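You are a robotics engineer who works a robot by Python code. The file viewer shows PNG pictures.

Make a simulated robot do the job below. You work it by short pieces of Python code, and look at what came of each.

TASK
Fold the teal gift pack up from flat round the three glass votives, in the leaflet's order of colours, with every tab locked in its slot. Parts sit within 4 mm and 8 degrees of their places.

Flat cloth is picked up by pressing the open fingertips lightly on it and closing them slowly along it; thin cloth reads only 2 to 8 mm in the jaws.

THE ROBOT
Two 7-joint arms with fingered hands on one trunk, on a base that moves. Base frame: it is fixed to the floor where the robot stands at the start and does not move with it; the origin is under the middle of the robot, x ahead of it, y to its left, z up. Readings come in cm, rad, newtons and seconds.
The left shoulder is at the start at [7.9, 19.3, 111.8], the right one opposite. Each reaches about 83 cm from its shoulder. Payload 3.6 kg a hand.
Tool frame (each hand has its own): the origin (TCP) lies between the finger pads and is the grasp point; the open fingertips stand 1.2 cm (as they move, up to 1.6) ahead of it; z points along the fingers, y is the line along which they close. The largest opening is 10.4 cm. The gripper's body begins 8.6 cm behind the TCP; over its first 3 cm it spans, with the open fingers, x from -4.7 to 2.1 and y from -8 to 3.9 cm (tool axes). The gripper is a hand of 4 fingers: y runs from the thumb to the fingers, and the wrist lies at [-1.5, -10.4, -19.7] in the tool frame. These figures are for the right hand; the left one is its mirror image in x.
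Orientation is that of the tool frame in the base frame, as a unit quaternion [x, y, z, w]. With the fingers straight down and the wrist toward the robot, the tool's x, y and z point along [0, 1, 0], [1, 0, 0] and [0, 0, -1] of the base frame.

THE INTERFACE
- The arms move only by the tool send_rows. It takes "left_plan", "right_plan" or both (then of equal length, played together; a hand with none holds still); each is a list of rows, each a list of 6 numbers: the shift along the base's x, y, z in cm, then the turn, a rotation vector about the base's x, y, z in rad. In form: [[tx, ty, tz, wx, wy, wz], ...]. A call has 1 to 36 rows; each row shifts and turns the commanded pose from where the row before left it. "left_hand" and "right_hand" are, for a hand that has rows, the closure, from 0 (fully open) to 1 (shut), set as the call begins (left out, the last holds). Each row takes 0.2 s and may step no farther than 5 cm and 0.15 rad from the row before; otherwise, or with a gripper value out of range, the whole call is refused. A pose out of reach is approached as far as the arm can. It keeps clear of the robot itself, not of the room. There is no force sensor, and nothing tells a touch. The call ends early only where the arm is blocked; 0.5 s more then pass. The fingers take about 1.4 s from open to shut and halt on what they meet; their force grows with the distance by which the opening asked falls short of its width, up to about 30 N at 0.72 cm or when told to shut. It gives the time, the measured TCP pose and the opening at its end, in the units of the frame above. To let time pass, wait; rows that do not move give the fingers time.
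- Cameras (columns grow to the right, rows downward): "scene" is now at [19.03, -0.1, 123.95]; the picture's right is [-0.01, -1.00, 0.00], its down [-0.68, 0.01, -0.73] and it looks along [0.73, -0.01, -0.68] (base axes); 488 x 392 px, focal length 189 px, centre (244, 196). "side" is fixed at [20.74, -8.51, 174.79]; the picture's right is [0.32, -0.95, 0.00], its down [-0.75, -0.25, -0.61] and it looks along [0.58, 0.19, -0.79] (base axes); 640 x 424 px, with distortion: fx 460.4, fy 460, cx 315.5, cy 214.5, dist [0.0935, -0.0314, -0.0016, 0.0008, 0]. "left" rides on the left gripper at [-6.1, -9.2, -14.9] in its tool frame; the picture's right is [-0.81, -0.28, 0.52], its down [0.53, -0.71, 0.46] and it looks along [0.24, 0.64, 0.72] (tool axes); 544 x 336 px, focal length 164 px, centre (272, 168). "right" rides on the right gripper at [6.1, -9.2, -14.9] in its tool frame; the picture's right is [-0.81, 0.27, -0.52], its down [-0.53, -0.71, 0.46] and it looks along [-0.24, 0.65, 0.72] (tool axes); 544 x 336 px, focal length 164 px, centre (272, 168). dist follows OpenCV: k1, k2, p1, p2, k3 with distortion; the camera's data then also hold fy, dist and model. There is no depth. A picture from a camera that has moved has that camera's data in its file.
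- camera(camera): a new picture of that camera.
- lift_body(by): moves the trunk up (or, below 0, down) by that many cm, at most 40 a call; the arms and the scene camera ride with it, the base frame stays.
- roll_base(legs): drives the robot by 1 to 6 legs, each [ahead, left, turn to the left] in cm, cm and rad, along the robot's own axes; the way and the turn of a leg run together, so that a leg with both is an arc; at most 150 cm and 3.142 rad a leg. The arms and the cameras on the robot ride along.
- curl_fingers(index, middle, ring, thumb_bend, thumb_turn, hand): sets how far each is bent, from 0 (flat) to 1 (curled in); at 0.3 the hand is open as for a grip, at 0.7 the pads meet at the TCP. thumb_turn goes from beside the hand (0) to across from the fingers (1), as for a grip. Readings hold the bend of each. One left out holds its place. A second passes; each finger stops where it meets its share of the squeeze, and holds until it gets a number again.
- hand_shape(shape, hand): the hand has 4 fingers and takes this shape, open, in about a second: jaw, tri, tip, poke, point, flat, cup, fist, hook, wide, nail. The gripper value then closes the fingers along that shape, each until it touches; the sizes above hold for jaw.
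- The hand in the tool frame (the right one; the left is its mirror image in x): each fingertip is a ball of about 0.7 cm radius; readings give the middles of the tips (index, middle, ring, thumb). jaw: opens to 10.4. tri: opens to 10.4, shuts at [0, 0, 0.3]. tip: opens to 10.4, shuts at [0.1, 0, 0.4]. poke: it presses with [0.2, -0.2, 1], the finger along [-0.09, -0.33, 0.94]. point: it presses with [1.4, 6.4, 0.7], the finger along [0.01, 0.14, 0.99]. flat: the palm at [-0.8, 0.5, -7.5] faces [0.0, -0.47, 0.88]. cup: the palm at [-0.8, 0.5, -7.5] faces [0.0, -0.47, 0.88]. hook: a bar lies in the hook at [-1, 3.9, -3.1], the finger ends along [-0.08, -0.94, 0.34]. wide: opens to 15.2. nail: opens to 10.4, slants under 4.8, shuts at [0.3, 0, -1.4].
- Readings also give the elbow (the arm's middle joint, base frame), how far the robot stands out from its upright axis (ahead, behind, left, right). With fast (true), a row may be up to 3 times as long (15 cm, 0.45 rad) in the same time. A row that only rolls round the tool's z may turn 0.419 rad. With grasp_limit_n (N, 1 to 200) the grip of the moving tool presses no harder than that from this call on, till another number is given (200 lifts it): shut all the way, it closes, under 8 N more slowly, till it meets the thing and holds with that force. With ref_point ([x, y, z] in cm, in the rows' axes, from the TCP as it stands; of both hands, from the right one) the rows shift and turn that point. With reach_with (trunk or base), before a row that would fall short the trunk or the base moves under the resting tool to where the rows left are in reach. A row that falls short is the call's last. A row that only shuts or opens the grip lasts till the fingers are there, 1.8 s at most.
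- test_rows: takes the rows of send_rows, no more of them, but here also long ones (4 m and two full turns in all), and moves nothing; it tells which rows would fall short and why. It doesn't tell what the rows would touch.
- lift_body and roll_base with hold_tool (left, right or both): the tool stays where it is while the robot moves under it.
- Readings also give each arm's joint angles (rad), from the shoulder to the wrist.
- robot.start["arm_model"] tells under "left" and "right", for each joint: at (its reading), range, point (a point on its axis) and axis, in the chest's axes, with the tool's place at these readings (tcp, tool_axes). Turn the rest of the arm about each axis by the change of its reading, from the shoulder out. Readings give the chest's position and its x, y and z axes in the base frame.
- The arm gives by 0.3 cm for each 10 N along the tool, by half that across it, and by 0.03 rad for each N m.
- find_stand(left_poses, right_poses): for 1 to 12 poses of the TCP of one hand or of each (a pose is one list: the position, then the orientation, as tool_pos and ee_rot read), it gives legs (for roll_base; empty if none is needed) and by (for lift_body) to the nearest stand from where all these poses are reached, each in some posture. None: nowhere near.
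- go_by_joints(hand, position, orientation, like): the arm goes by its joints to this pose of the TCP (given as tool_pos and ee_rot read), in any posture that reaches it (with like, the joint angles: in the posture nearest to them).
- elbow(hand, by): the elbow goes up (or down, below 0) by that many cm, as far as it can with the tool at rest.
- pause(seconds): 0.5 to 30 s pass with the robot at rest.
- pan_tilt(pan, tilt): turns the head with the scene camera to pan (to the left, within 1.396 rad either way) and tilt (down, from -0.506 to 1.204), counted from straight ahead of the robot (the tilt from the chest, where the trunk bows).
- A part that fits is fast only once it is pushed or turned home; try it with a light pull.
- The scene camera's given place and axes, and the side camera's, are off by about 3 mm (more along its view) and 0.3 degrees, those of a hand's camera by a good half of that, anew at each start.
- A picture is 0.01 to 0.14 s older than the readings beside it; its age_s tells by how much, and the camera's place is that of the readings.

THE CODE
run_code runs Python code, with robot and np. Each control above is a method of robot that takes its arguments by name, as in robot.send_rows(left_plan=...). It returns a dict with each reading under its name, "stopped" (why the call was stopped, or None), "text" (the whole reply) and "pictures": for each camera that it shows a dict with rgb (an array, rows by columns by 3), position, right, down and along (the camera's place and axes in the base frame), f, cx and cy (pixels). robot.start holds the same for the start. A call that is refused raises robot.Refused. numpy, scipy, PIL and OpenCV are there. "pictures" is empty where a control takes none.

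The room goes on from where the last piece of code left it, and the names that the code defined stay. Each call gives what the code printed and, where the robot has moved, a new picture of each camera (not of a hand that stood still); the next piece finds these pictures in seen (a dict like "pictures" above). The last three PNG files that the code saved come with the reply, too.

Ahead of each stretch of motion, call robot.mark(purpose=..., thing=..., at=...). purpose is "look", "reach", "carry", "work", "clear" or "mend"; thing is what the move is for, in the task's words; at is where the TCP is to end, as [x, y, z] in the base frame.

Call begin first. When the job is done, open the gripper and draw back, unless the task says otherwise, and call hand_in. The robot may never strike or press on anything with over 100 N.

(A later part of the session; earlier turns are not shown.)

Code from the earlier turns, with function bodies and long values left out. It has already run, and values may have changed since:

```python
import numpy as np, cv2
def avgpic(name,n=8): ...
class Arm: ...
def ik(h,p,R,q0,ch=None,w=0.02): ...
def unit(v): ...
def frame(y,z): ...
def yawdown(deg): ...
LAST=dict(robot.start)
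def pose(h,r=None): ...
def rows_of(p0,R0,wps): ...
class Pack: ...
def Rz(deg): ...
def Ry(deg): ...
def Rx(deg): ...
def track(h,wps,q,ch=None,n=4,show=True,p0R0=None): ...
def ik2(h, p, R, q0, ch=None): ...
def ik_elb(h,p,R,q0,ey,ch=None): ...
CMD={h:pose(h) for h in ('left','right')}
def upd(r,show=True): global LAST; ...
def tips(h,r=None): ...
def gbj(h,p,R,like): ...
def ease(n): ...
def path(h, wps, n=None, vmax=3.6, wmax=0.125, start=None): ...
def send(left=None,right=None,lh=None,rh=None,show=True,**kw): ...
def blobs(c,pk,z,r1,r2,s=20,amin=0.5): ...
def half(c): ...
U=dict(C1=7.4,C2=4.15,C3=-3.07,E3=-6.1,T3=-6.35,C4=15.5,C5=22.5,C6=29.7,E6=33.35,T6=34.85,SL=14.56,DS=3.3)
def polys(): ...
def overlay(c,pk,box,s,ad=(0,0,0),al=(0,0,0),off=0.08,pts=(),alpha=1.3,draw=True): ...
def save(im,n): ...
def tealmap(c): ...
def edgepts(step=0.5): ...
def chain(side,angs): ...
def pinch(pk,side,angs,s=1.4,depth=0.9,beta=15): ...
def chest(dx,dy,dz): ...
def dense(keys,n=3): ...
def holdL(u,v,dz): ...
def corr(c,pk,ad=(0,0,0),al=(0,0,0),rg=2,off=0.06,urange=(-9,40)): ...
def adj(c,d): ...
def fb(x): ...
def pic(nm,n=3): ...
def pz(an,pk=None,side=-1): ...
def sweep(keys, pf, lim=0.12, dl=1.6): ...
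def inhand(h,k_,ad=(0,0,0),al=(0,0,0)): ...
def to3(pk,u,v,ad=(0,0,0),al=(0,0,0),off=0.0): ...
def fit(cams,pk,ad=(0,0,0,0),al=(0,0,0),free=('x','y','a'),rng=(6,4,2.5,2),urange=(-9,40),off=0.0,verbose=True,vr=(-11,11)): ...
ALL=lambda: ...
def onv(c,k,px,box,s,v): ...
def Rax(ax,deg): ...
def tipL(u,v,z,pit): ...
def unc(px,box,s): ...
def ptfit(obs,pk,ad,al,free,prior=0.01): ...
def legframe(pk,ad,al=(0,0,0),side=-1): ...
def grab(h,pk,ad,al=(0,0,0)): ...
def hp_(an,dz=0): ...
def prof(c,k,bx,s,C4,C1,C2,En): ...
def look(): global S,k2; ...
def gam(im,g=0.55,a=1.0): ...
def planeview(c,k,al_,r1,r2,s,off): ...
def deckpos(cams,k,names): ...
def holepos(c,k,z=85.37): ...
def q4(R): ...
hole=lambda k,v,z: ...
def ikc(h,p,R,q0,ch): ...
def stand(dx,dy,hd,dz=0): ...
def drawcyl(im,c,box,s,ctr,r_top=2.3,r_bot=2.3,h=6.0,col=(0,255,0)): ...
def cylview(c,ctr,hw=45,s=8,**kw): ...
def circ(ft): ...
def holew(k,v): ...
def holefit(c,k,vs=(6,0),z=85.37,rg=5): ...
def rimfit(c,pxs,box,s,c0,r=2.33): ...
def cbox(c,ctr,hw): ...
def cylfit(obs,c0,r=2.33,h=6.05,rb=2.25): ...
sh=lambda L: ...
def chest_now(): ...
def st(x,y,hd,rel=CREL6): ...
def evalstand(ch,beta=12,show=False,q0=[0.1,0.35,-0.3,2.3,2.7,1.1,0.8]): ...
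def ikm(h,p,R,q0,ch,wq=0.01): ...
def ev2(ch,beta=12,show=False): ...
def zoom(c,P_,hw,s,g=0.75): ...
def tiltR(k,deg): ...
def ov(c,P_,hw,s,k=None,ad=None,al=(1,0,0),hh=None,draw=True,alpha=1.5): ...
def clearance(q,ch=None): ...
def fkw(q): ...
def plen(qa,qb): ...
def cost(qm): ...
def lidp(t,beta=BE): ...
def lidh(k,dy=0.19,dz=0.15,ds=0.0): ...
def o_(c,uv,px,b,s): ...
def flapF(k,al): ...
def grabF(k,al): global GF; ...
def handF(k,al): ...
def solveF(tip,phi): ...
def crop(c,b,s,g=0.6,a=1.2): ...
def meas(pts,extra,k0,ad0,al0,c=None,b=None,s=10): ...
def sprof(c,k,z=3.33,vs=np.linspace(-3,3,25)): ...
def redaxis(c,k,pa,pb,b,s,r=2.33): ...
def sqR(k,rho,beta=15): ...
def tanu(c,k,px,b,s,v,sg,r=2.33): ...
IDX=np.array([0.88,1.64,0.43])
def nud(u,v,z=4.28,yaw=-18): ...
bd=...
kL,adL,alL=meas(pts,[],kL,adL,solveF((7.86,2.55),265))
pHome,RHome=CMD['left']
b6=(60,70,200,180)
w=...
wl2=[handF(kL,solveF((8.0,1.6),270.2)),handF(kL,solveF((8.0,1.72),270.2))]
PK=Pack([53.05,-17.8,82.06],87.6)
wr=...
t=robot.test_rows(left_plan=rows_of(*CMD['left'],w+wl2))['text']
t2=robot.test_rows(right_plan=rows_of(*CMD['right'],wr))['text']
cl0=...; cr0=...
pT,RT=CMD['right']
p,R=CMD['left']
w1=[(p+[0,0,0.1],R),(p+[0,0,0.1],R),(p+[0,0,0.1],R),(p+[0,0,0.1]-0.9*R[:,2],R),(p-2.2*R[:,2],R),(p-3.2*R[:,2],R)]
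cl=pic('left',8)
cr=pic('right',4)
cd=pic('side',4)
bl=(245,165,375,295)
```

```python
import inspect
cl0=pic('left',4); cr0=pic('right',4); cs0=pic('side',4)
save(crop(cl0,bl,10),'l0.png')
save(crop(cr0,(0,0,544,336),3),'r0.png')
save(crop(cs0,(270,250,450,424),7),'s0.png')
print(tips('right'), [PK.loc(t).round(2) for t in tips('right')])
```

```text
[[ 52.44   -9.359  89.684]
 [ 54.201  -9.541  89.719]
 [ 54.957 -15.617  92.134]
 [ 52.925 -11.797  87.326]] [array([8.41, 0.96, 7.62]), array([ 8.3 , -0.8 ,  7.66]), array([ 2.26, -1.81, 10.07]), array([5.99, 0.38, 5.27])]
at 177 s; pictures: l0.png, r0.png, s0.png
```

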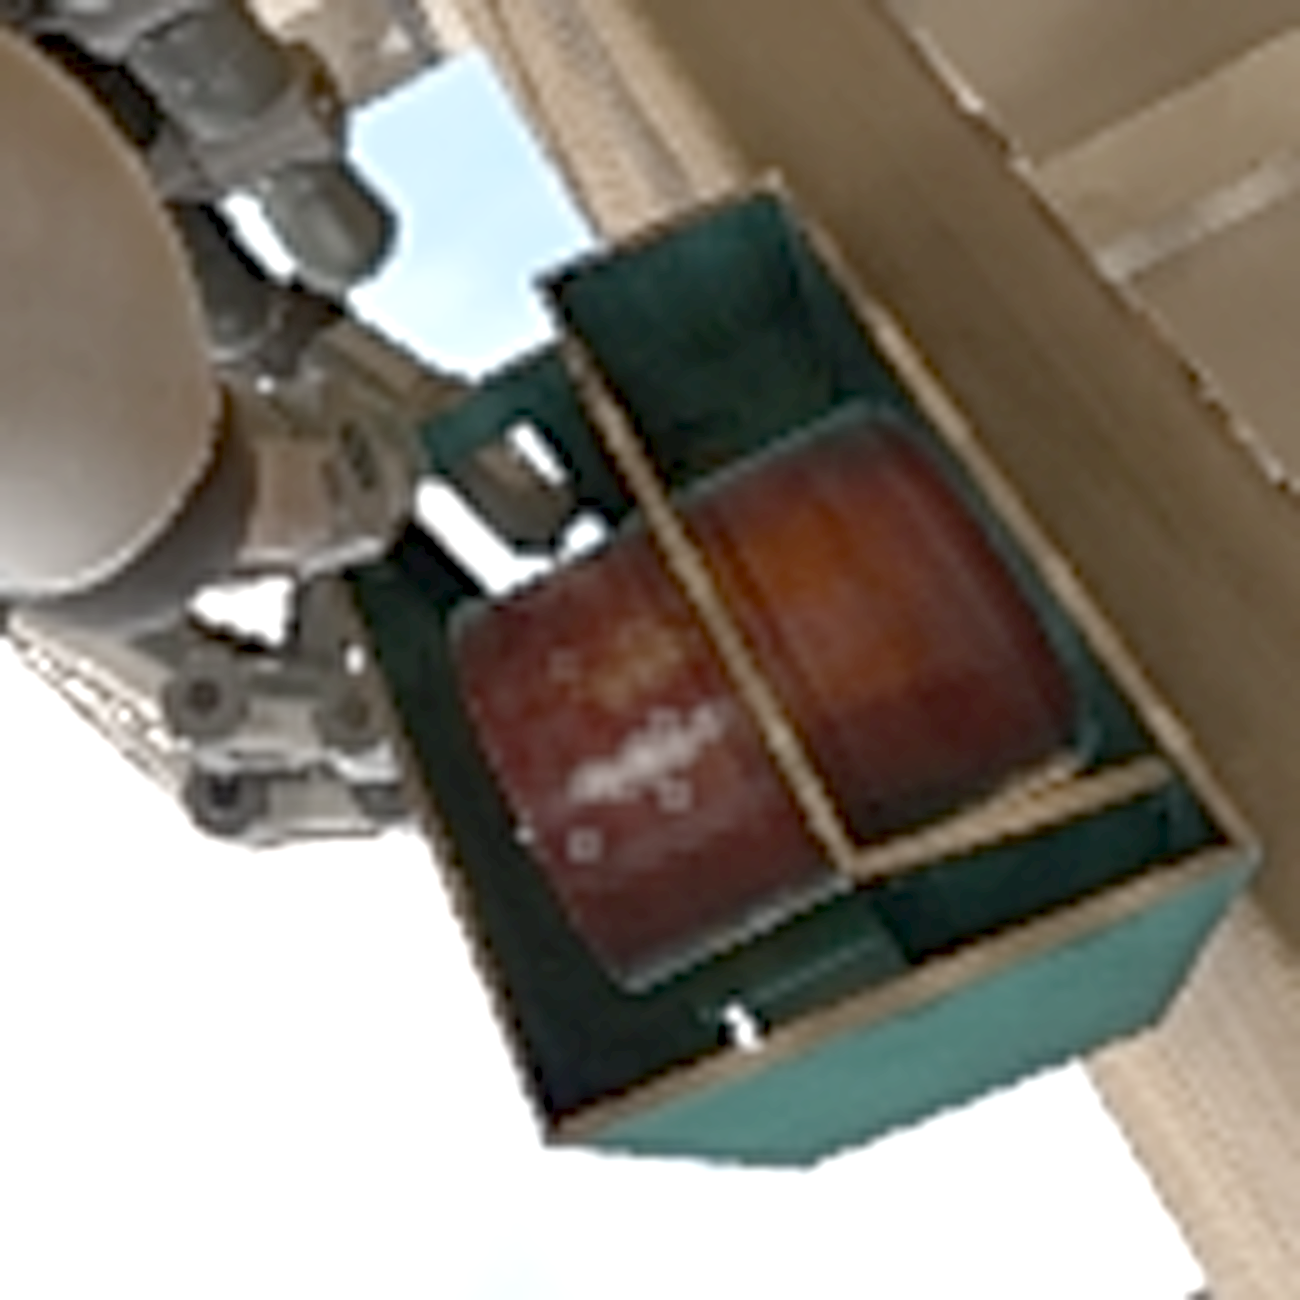

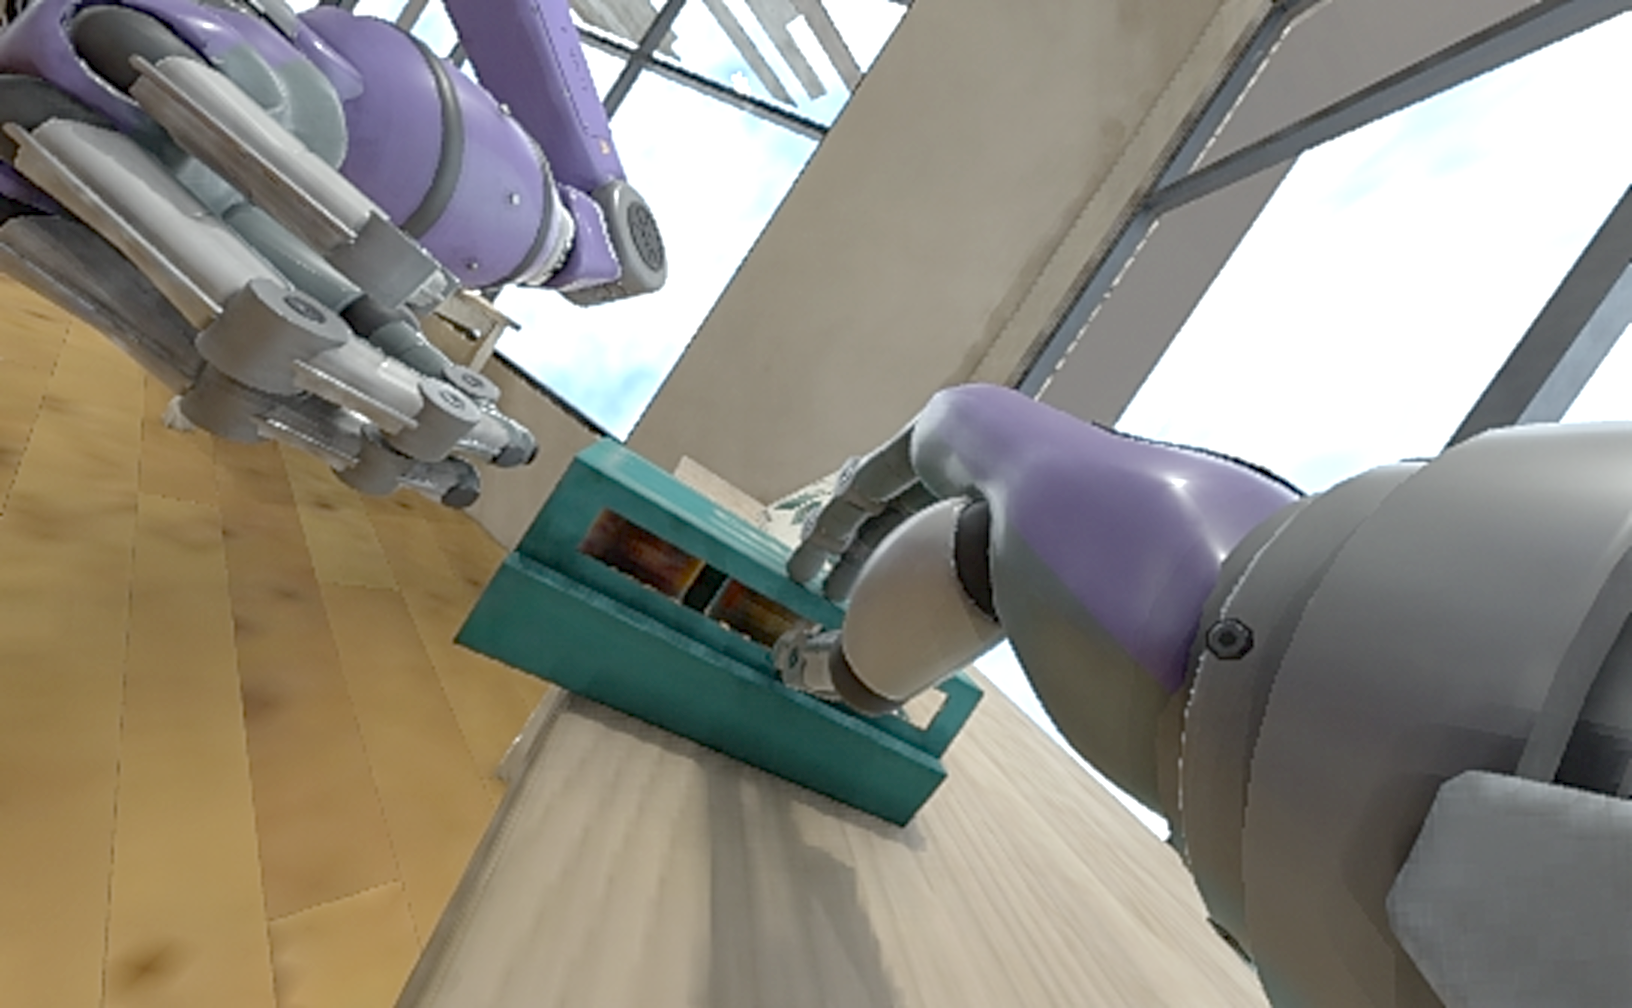

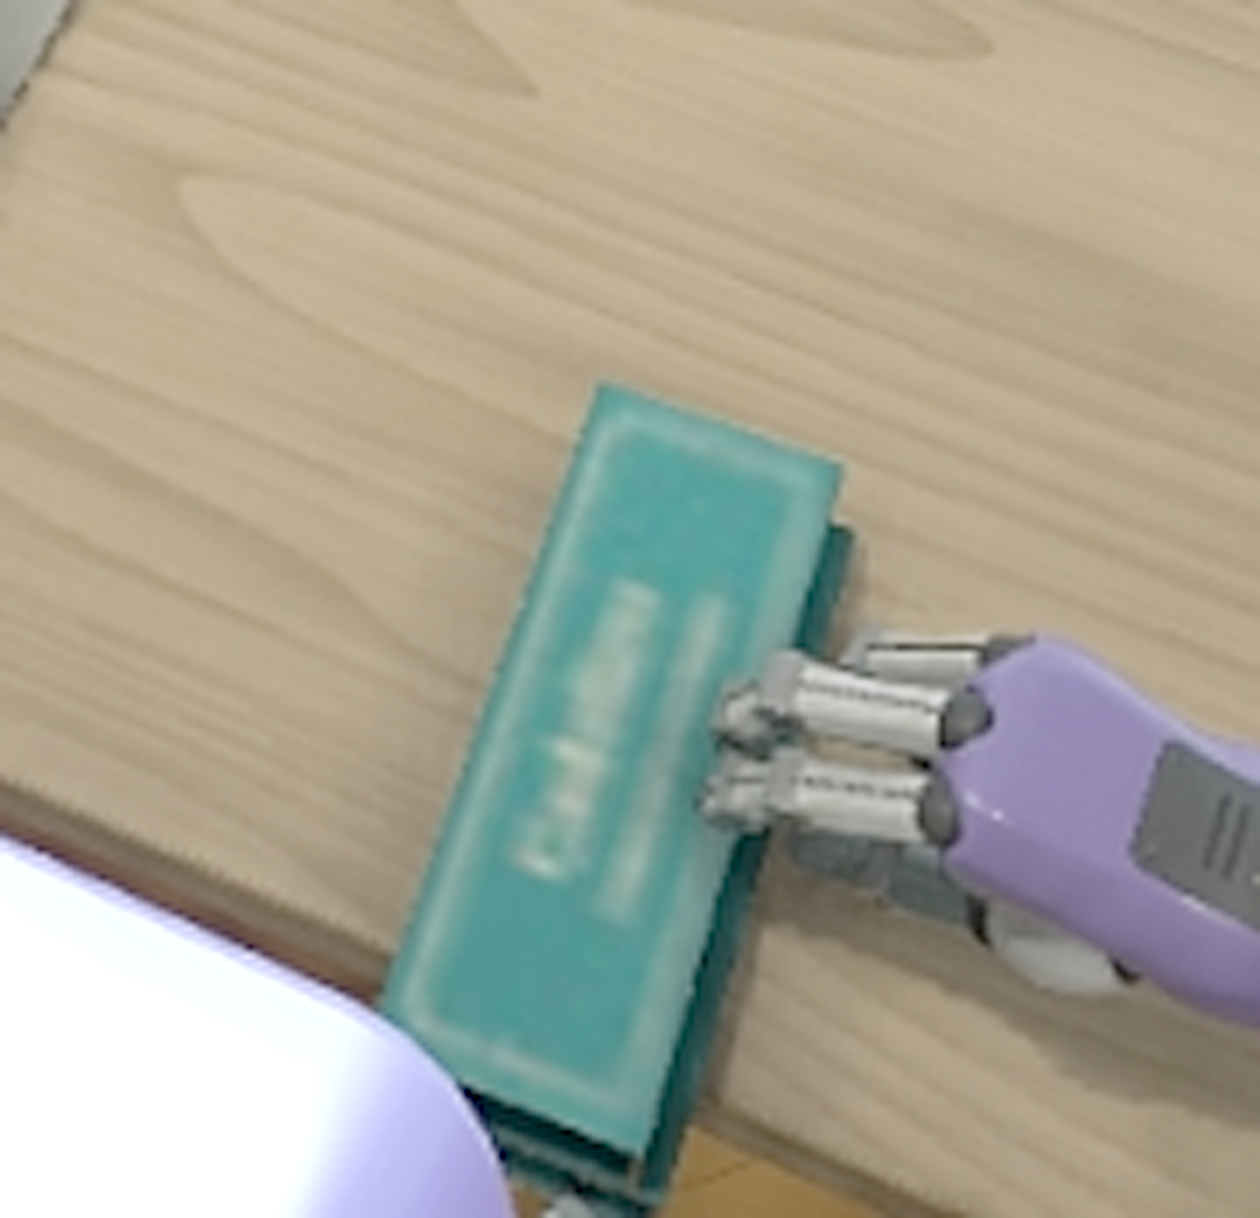

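```python
robot.mark(purpose='clear',thing='lid of the gift pack',at=[float(x) for x in pT])
p0,R0=CMD['right']
wps=[(p0+np.array([0,0,d]),R0) for d in (0.25,0.55,0.85,1.1)]
print(robot.test_rows(right_plan=rows_of(*CMD['right'],wps))['text'][:80])
r=send(right=wps)
cl1=pic('left',4); cr1=pic('right',4); cs1=pic('side',4)
save(np.hstack([crop(cl0,bl,7),crop(cl1,bl,7)]),'l1.png')
save(np.vstack([crop(cr0,(140,120,340,290),5),crop(cr1,(140,120,340,290),5)]),'r1.png')
print([PK.loc(t).round(2) for t in tips('right')])
```

```text
every row is in reach
right fingertips at the last pose, as now bent (base frame
left [41.24 -9.57 87.99] err [ 0.21  0.01 -0.  ] [-0.002  0.     0.   ] w 1.12 q [1.443, 0.428, -2.007, 2.192, 2.428, 1.346, -2.96]
right [ 53.21 -10.79  89.28] err [0.02 0.18 0.15] [ 0.     0.003 -0.002] w 1.75 q [1.03, 0.354, -0.248, 1.22, 1.861, -1.449, -1.415]
[array([8.47, 0.83, 8.1 ]), array([ 7.8 , -0.84,  7.8 ]), array([ 2.36, -1.98, 10.6 ]), array([6.03, 0.26, 5.77])]
at 179 s; pictures: scene, right, side, l1.png, r1.png
```

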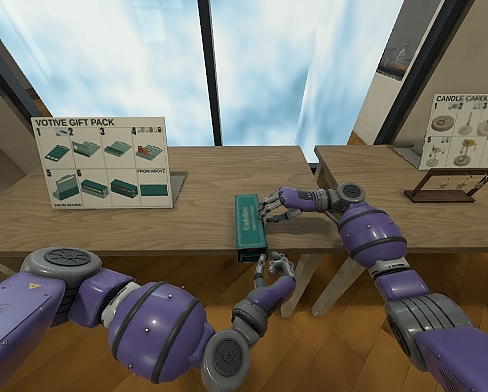

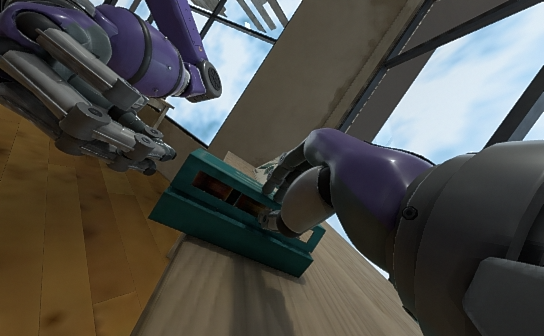

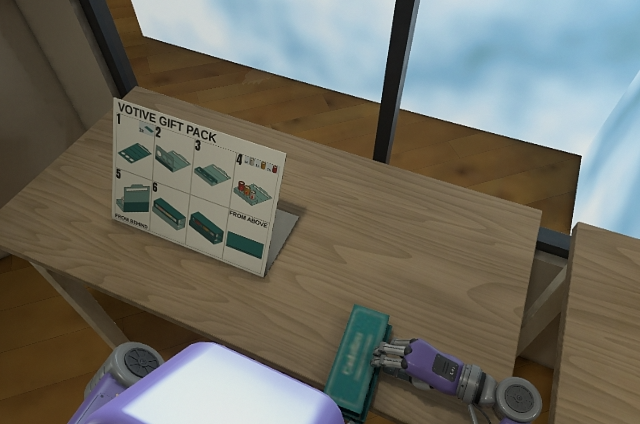

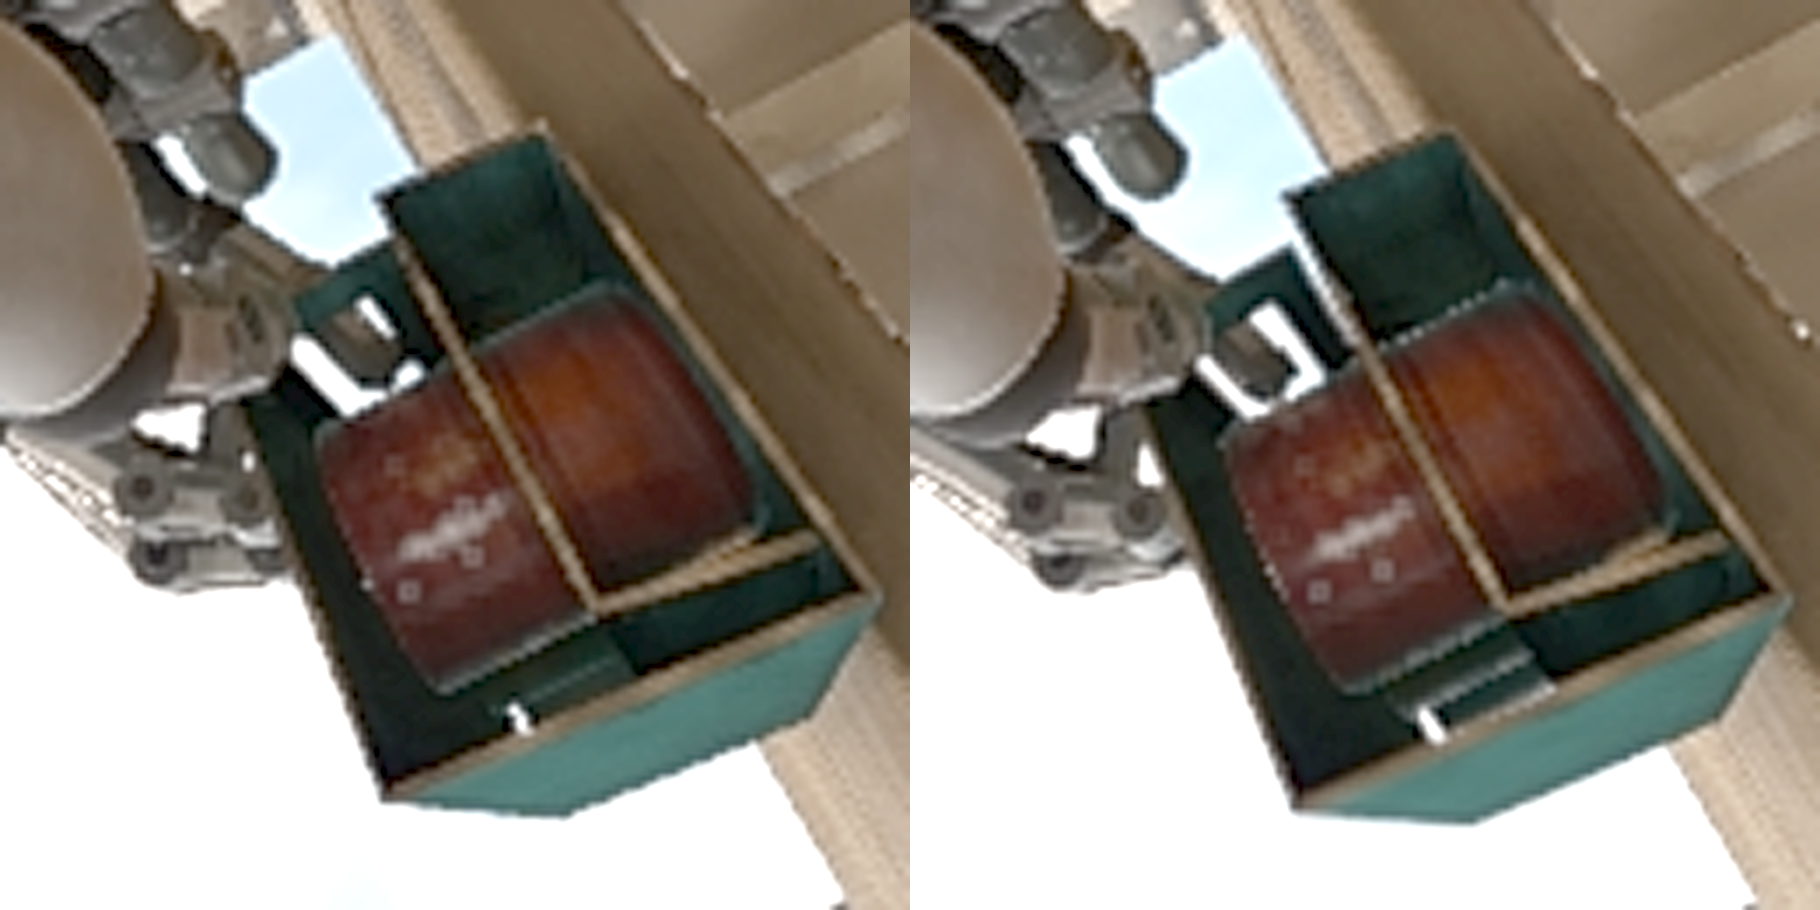

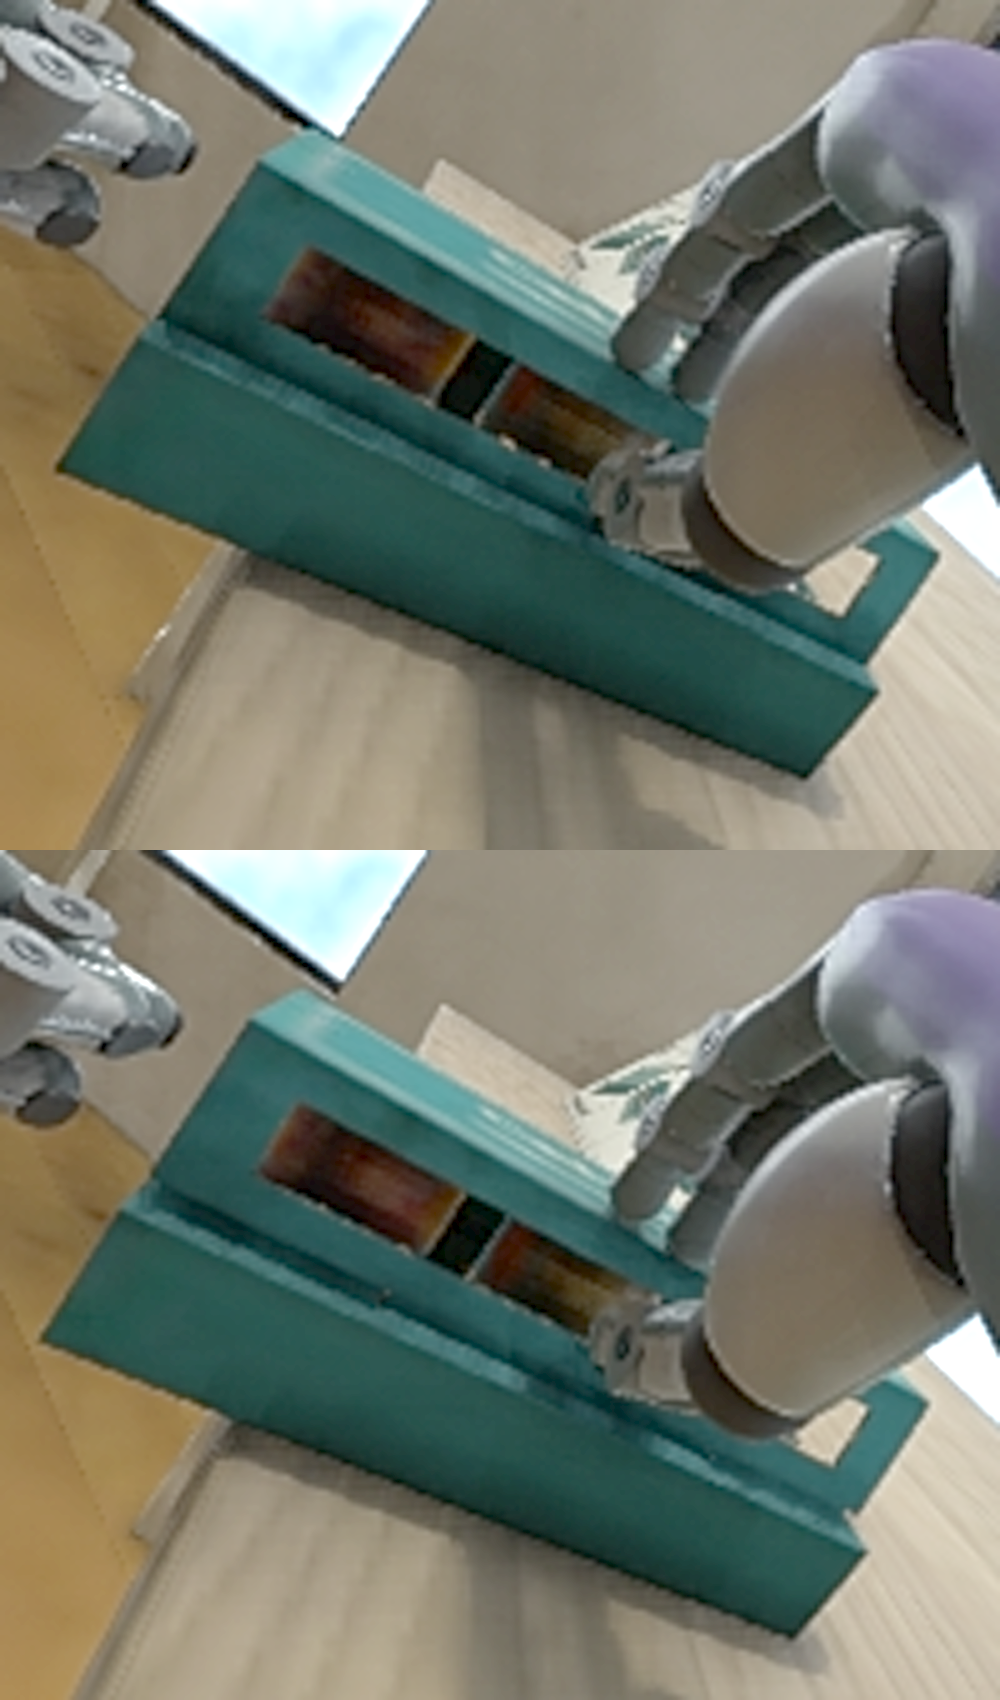

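```python
import os
print(U)
print(sorted(os.listdir('.'),key=lambda f:os.path.getmtime(f)))
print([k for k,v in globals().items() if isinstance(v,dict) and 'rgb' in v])
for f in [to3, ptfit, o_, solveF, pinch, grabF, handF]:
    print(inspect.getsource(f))
csc=pic('scene',6); csd=pic('side',6)
save(crop(csd,(105,95,295,280),10,1,1),'lf_side.png')
save(crop(csc,(25,112,180,215),12,1,1),'lf_scene.png')
```

```text
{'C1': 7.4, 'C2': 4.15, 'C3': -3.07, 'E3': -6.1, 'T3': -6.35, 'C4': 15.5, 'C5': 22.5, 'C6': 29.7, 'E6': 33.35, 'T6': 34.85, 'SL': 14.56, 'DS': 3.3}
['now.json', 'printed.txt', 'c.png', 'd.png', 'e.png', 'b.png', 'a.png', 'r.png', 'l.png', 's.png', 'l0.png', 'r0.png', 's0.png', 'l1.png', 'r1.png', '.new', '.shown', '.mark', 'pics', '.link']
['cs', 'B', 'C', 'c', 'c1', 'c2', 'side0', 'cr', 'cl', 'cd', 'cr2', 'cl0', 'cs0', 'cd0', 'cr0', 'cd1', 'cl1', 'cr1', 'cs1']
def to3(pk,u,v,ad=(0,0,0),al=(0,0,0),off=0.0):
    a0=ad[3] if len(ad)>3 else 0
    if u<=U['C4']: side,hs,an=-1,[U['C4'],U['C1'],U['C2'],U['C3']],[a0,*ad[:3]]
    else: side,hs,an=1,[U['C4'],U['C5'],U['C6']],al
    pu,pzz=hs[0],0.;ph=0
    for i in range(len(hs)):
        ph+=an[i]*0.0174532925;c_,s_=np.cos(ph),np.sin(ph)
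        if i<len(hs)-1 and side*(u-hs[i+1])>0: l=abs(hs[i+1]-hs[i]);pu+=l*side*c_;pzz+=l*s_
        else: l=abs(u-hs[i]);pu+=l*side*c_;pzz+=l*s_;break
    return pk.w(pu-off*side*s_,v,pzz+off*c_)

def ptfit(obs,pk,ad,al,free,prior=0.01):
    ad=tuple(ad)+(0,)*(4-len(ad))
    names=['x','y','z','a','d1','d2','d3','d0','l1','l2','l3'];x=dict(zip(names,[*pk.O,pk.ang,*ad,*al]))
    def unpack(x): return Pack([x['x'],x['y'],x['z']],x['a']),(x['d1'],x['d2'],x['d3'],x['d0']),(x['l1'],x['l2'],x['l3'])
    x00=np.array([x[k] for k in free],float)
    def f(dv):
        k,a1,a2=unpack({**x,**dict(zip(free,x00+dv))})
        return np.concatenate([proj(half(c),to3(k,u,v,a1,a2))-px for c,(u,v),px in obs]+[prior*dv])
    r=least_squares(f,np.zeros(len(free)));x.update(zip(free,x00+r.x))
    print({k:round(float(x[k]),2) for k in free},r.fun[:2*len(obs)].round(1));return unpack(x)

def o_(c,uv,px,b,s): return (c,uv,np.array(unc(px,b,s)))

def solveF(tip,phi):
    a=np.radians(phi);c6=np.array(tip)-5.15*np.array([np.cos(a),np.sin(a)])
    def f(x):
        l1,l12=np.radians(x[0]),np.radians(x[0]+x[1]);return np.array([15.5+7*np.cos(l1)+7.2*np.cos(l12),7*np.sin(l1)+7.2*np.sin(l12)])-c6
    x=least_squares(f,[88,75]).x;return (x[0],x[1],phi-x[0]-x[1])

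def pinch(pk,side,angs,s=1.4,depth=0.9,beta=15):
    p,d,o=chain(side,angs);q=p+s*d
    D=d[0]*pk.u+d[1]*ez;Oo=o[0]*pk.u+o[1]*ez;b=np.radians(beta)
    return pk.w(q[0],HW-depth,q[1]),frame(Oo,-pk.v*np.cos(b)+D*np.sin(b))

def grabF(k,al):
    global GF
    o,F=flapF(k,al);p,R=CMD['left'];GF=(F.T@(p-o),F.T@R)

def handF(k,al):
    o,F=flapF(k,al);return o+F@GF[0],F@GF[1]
at 179 s; pictures: lf_side.png, lf_scene.png
```

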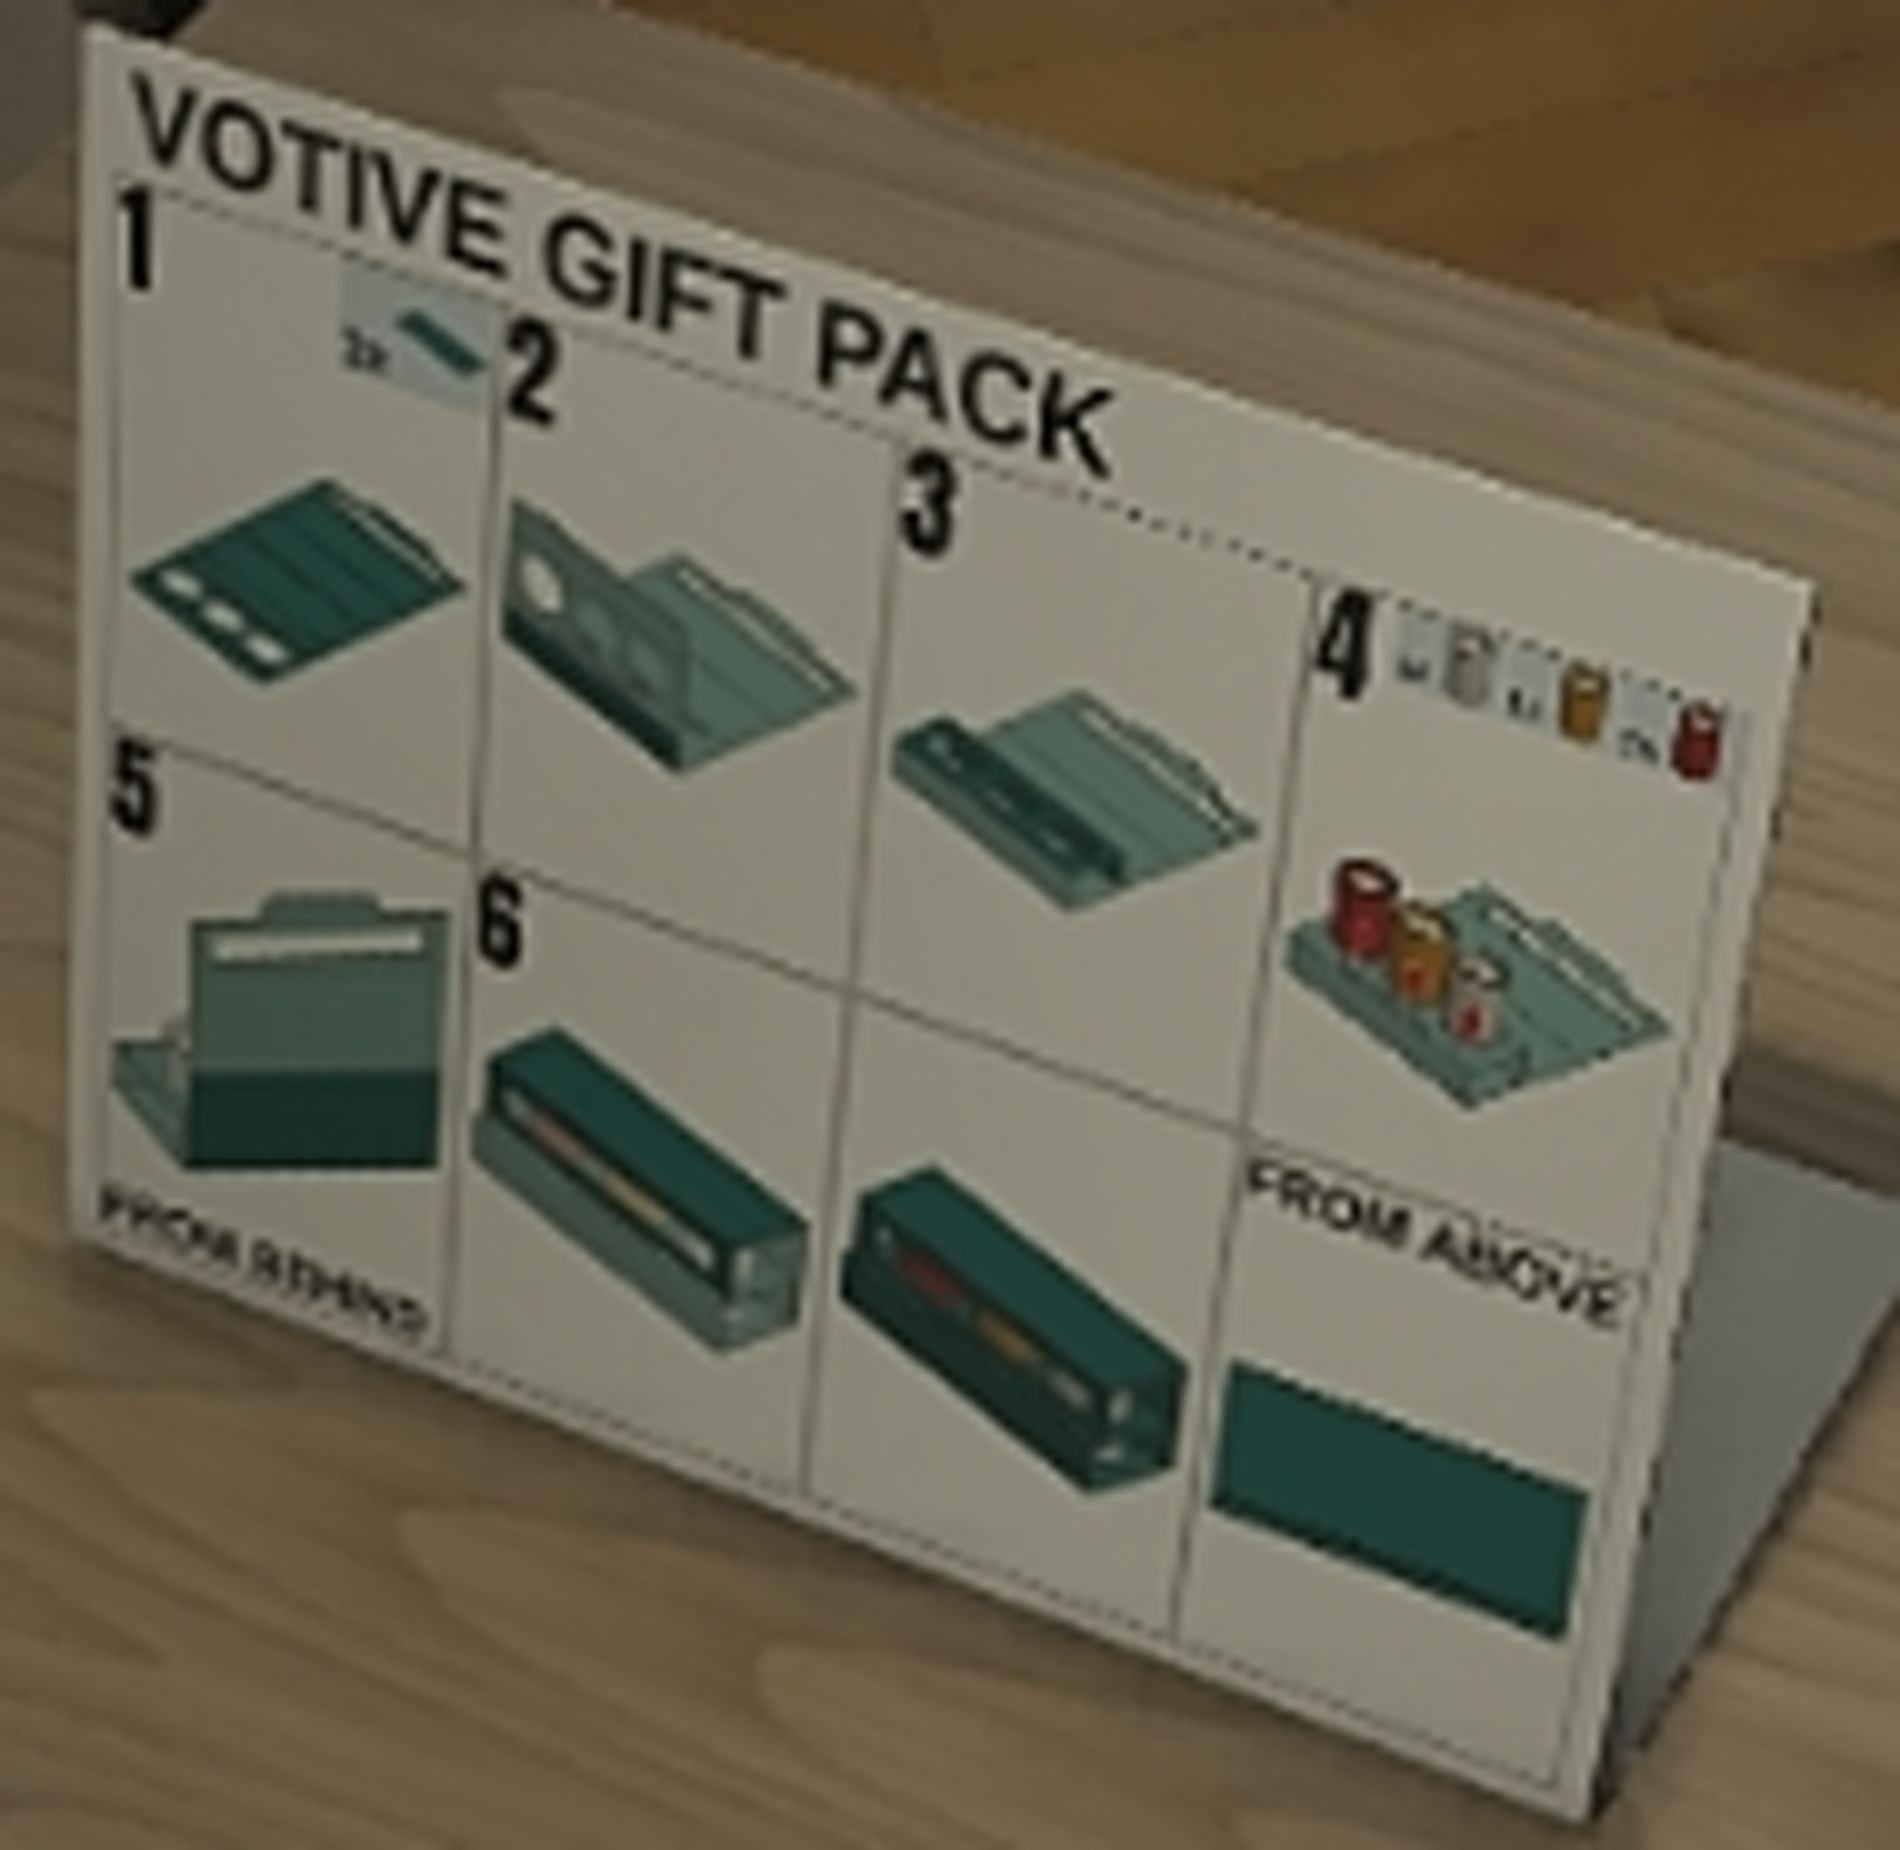

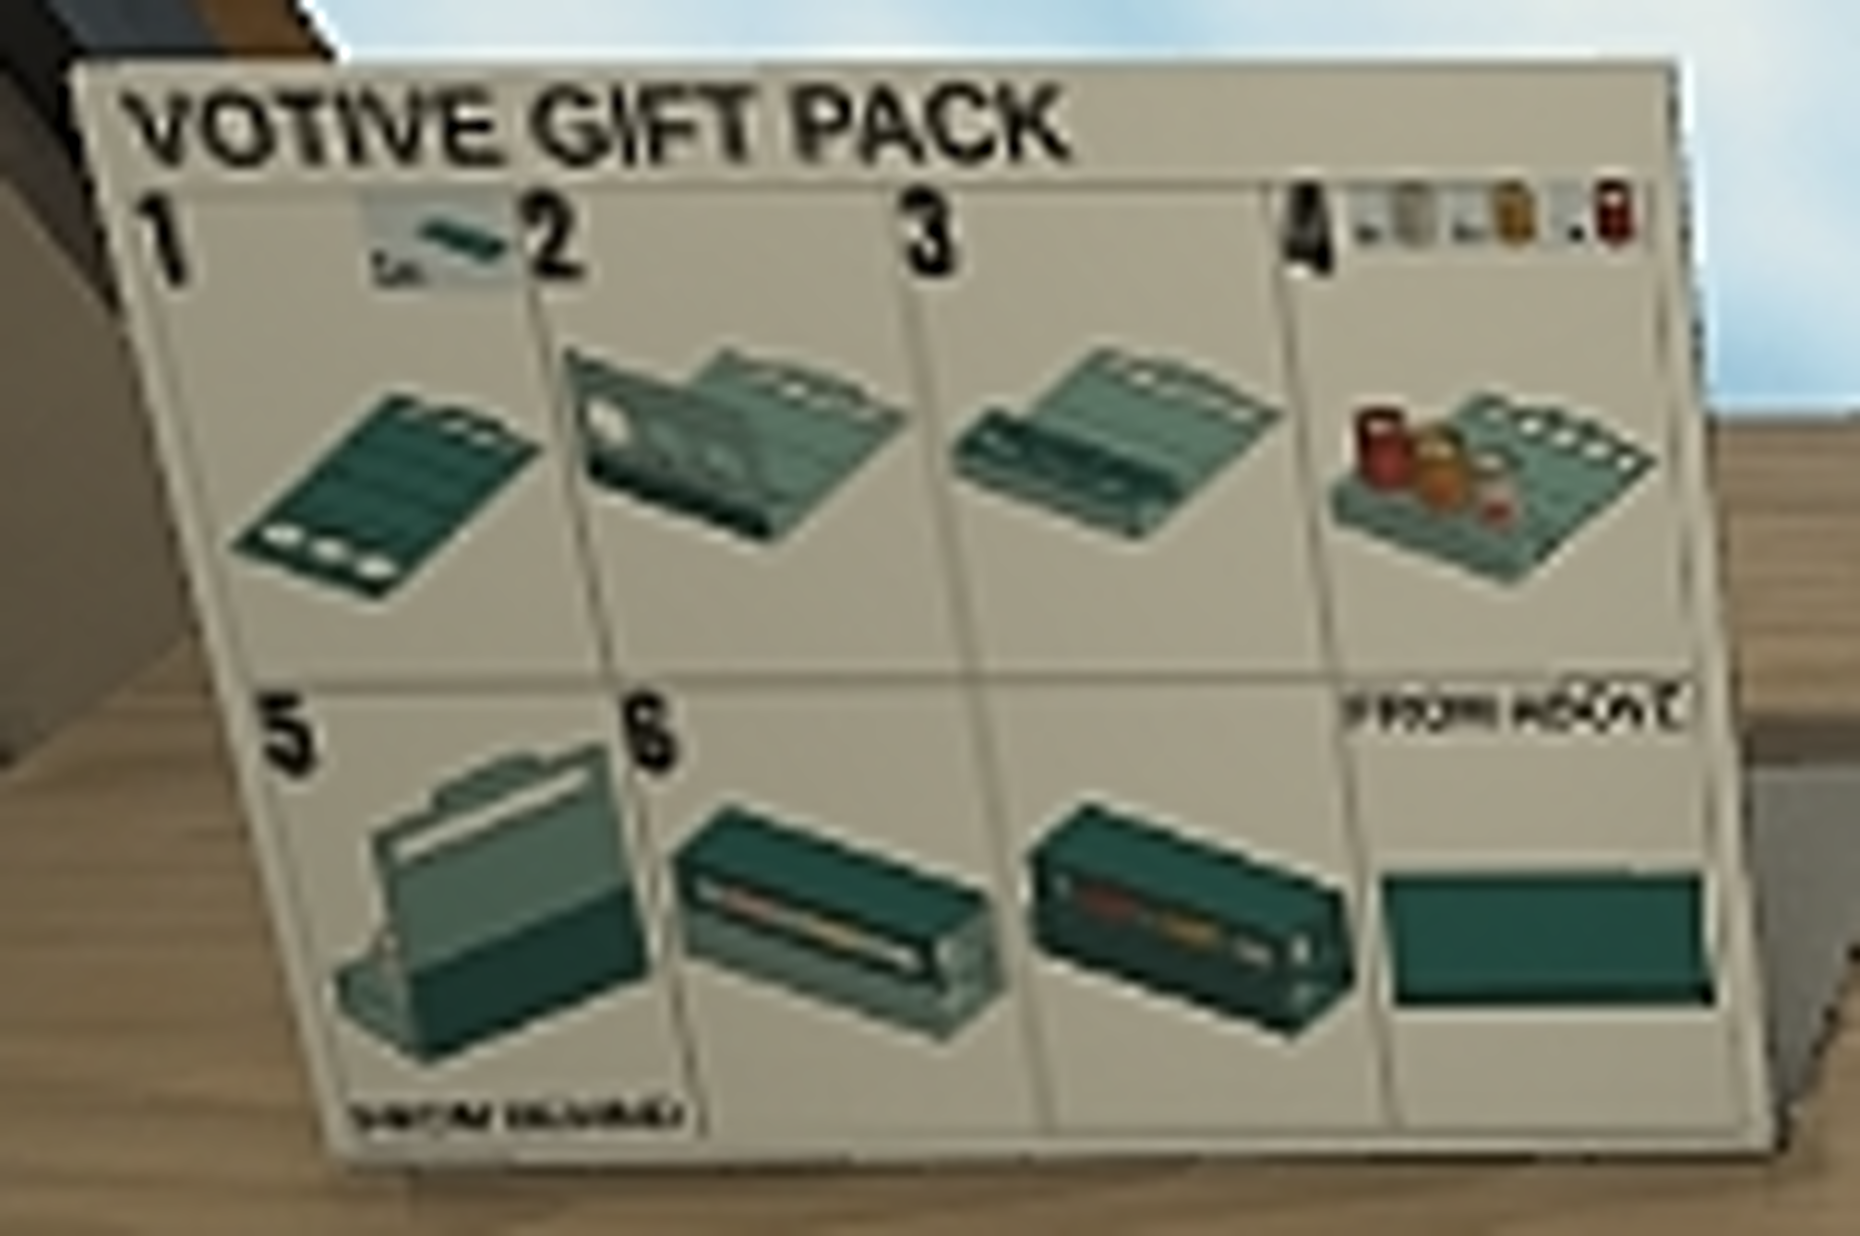

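```python
print(kL.O,kL.ang,adL,alL)
print('left cam',PK.loc(np.array(cl0['position'])).round(2),'right cam',PK.loc(np.array(cr0['position'])).round(2))
b=(148,140,268,250)
save(np.hstack([crop(cr0,b,8,0.5,1.6),crop(cr1,b,8,0.5,1.6)]),'r1.png')
b=(280,215,335,285)
save(np.hstack([crop(cr0,b,16,0.5,1.6),crop(cr1,b,16,0.5,1.6)]),'r2.png')
b=(272,178,332,238)
save(np.hstack([crop(cl0,b,16,0.45,1.5),crop(cl1,b,16,0.45,1.5)]),'l1.png')
print(len(os.listdir('pics')), sorted(os.listdir('pics'))[-10:])
```

```text
[ 53.507 -17.795  82.175] 87.55134129495235 (np.float64(83.08941218683799), np.float64(97.25277173643548), np.float64(81.1087906933265), 0) (np.float64(90.0106017339557), np.float64(84.33837286127428), np.float64(92.17269080977442))
left cam [17.36 27.98  2.99] right cam [-9.49  8.1  10.33]
2730 ['998_left.json', '998_left.png', '999_left.json', '999_left.png', '999_right.json', '999_right.png', '999_scene.json', '999_scene.png', '999_side.json', '999_side.png']
at 179 s; pictures: r1.png, r2.png, l1.png
```

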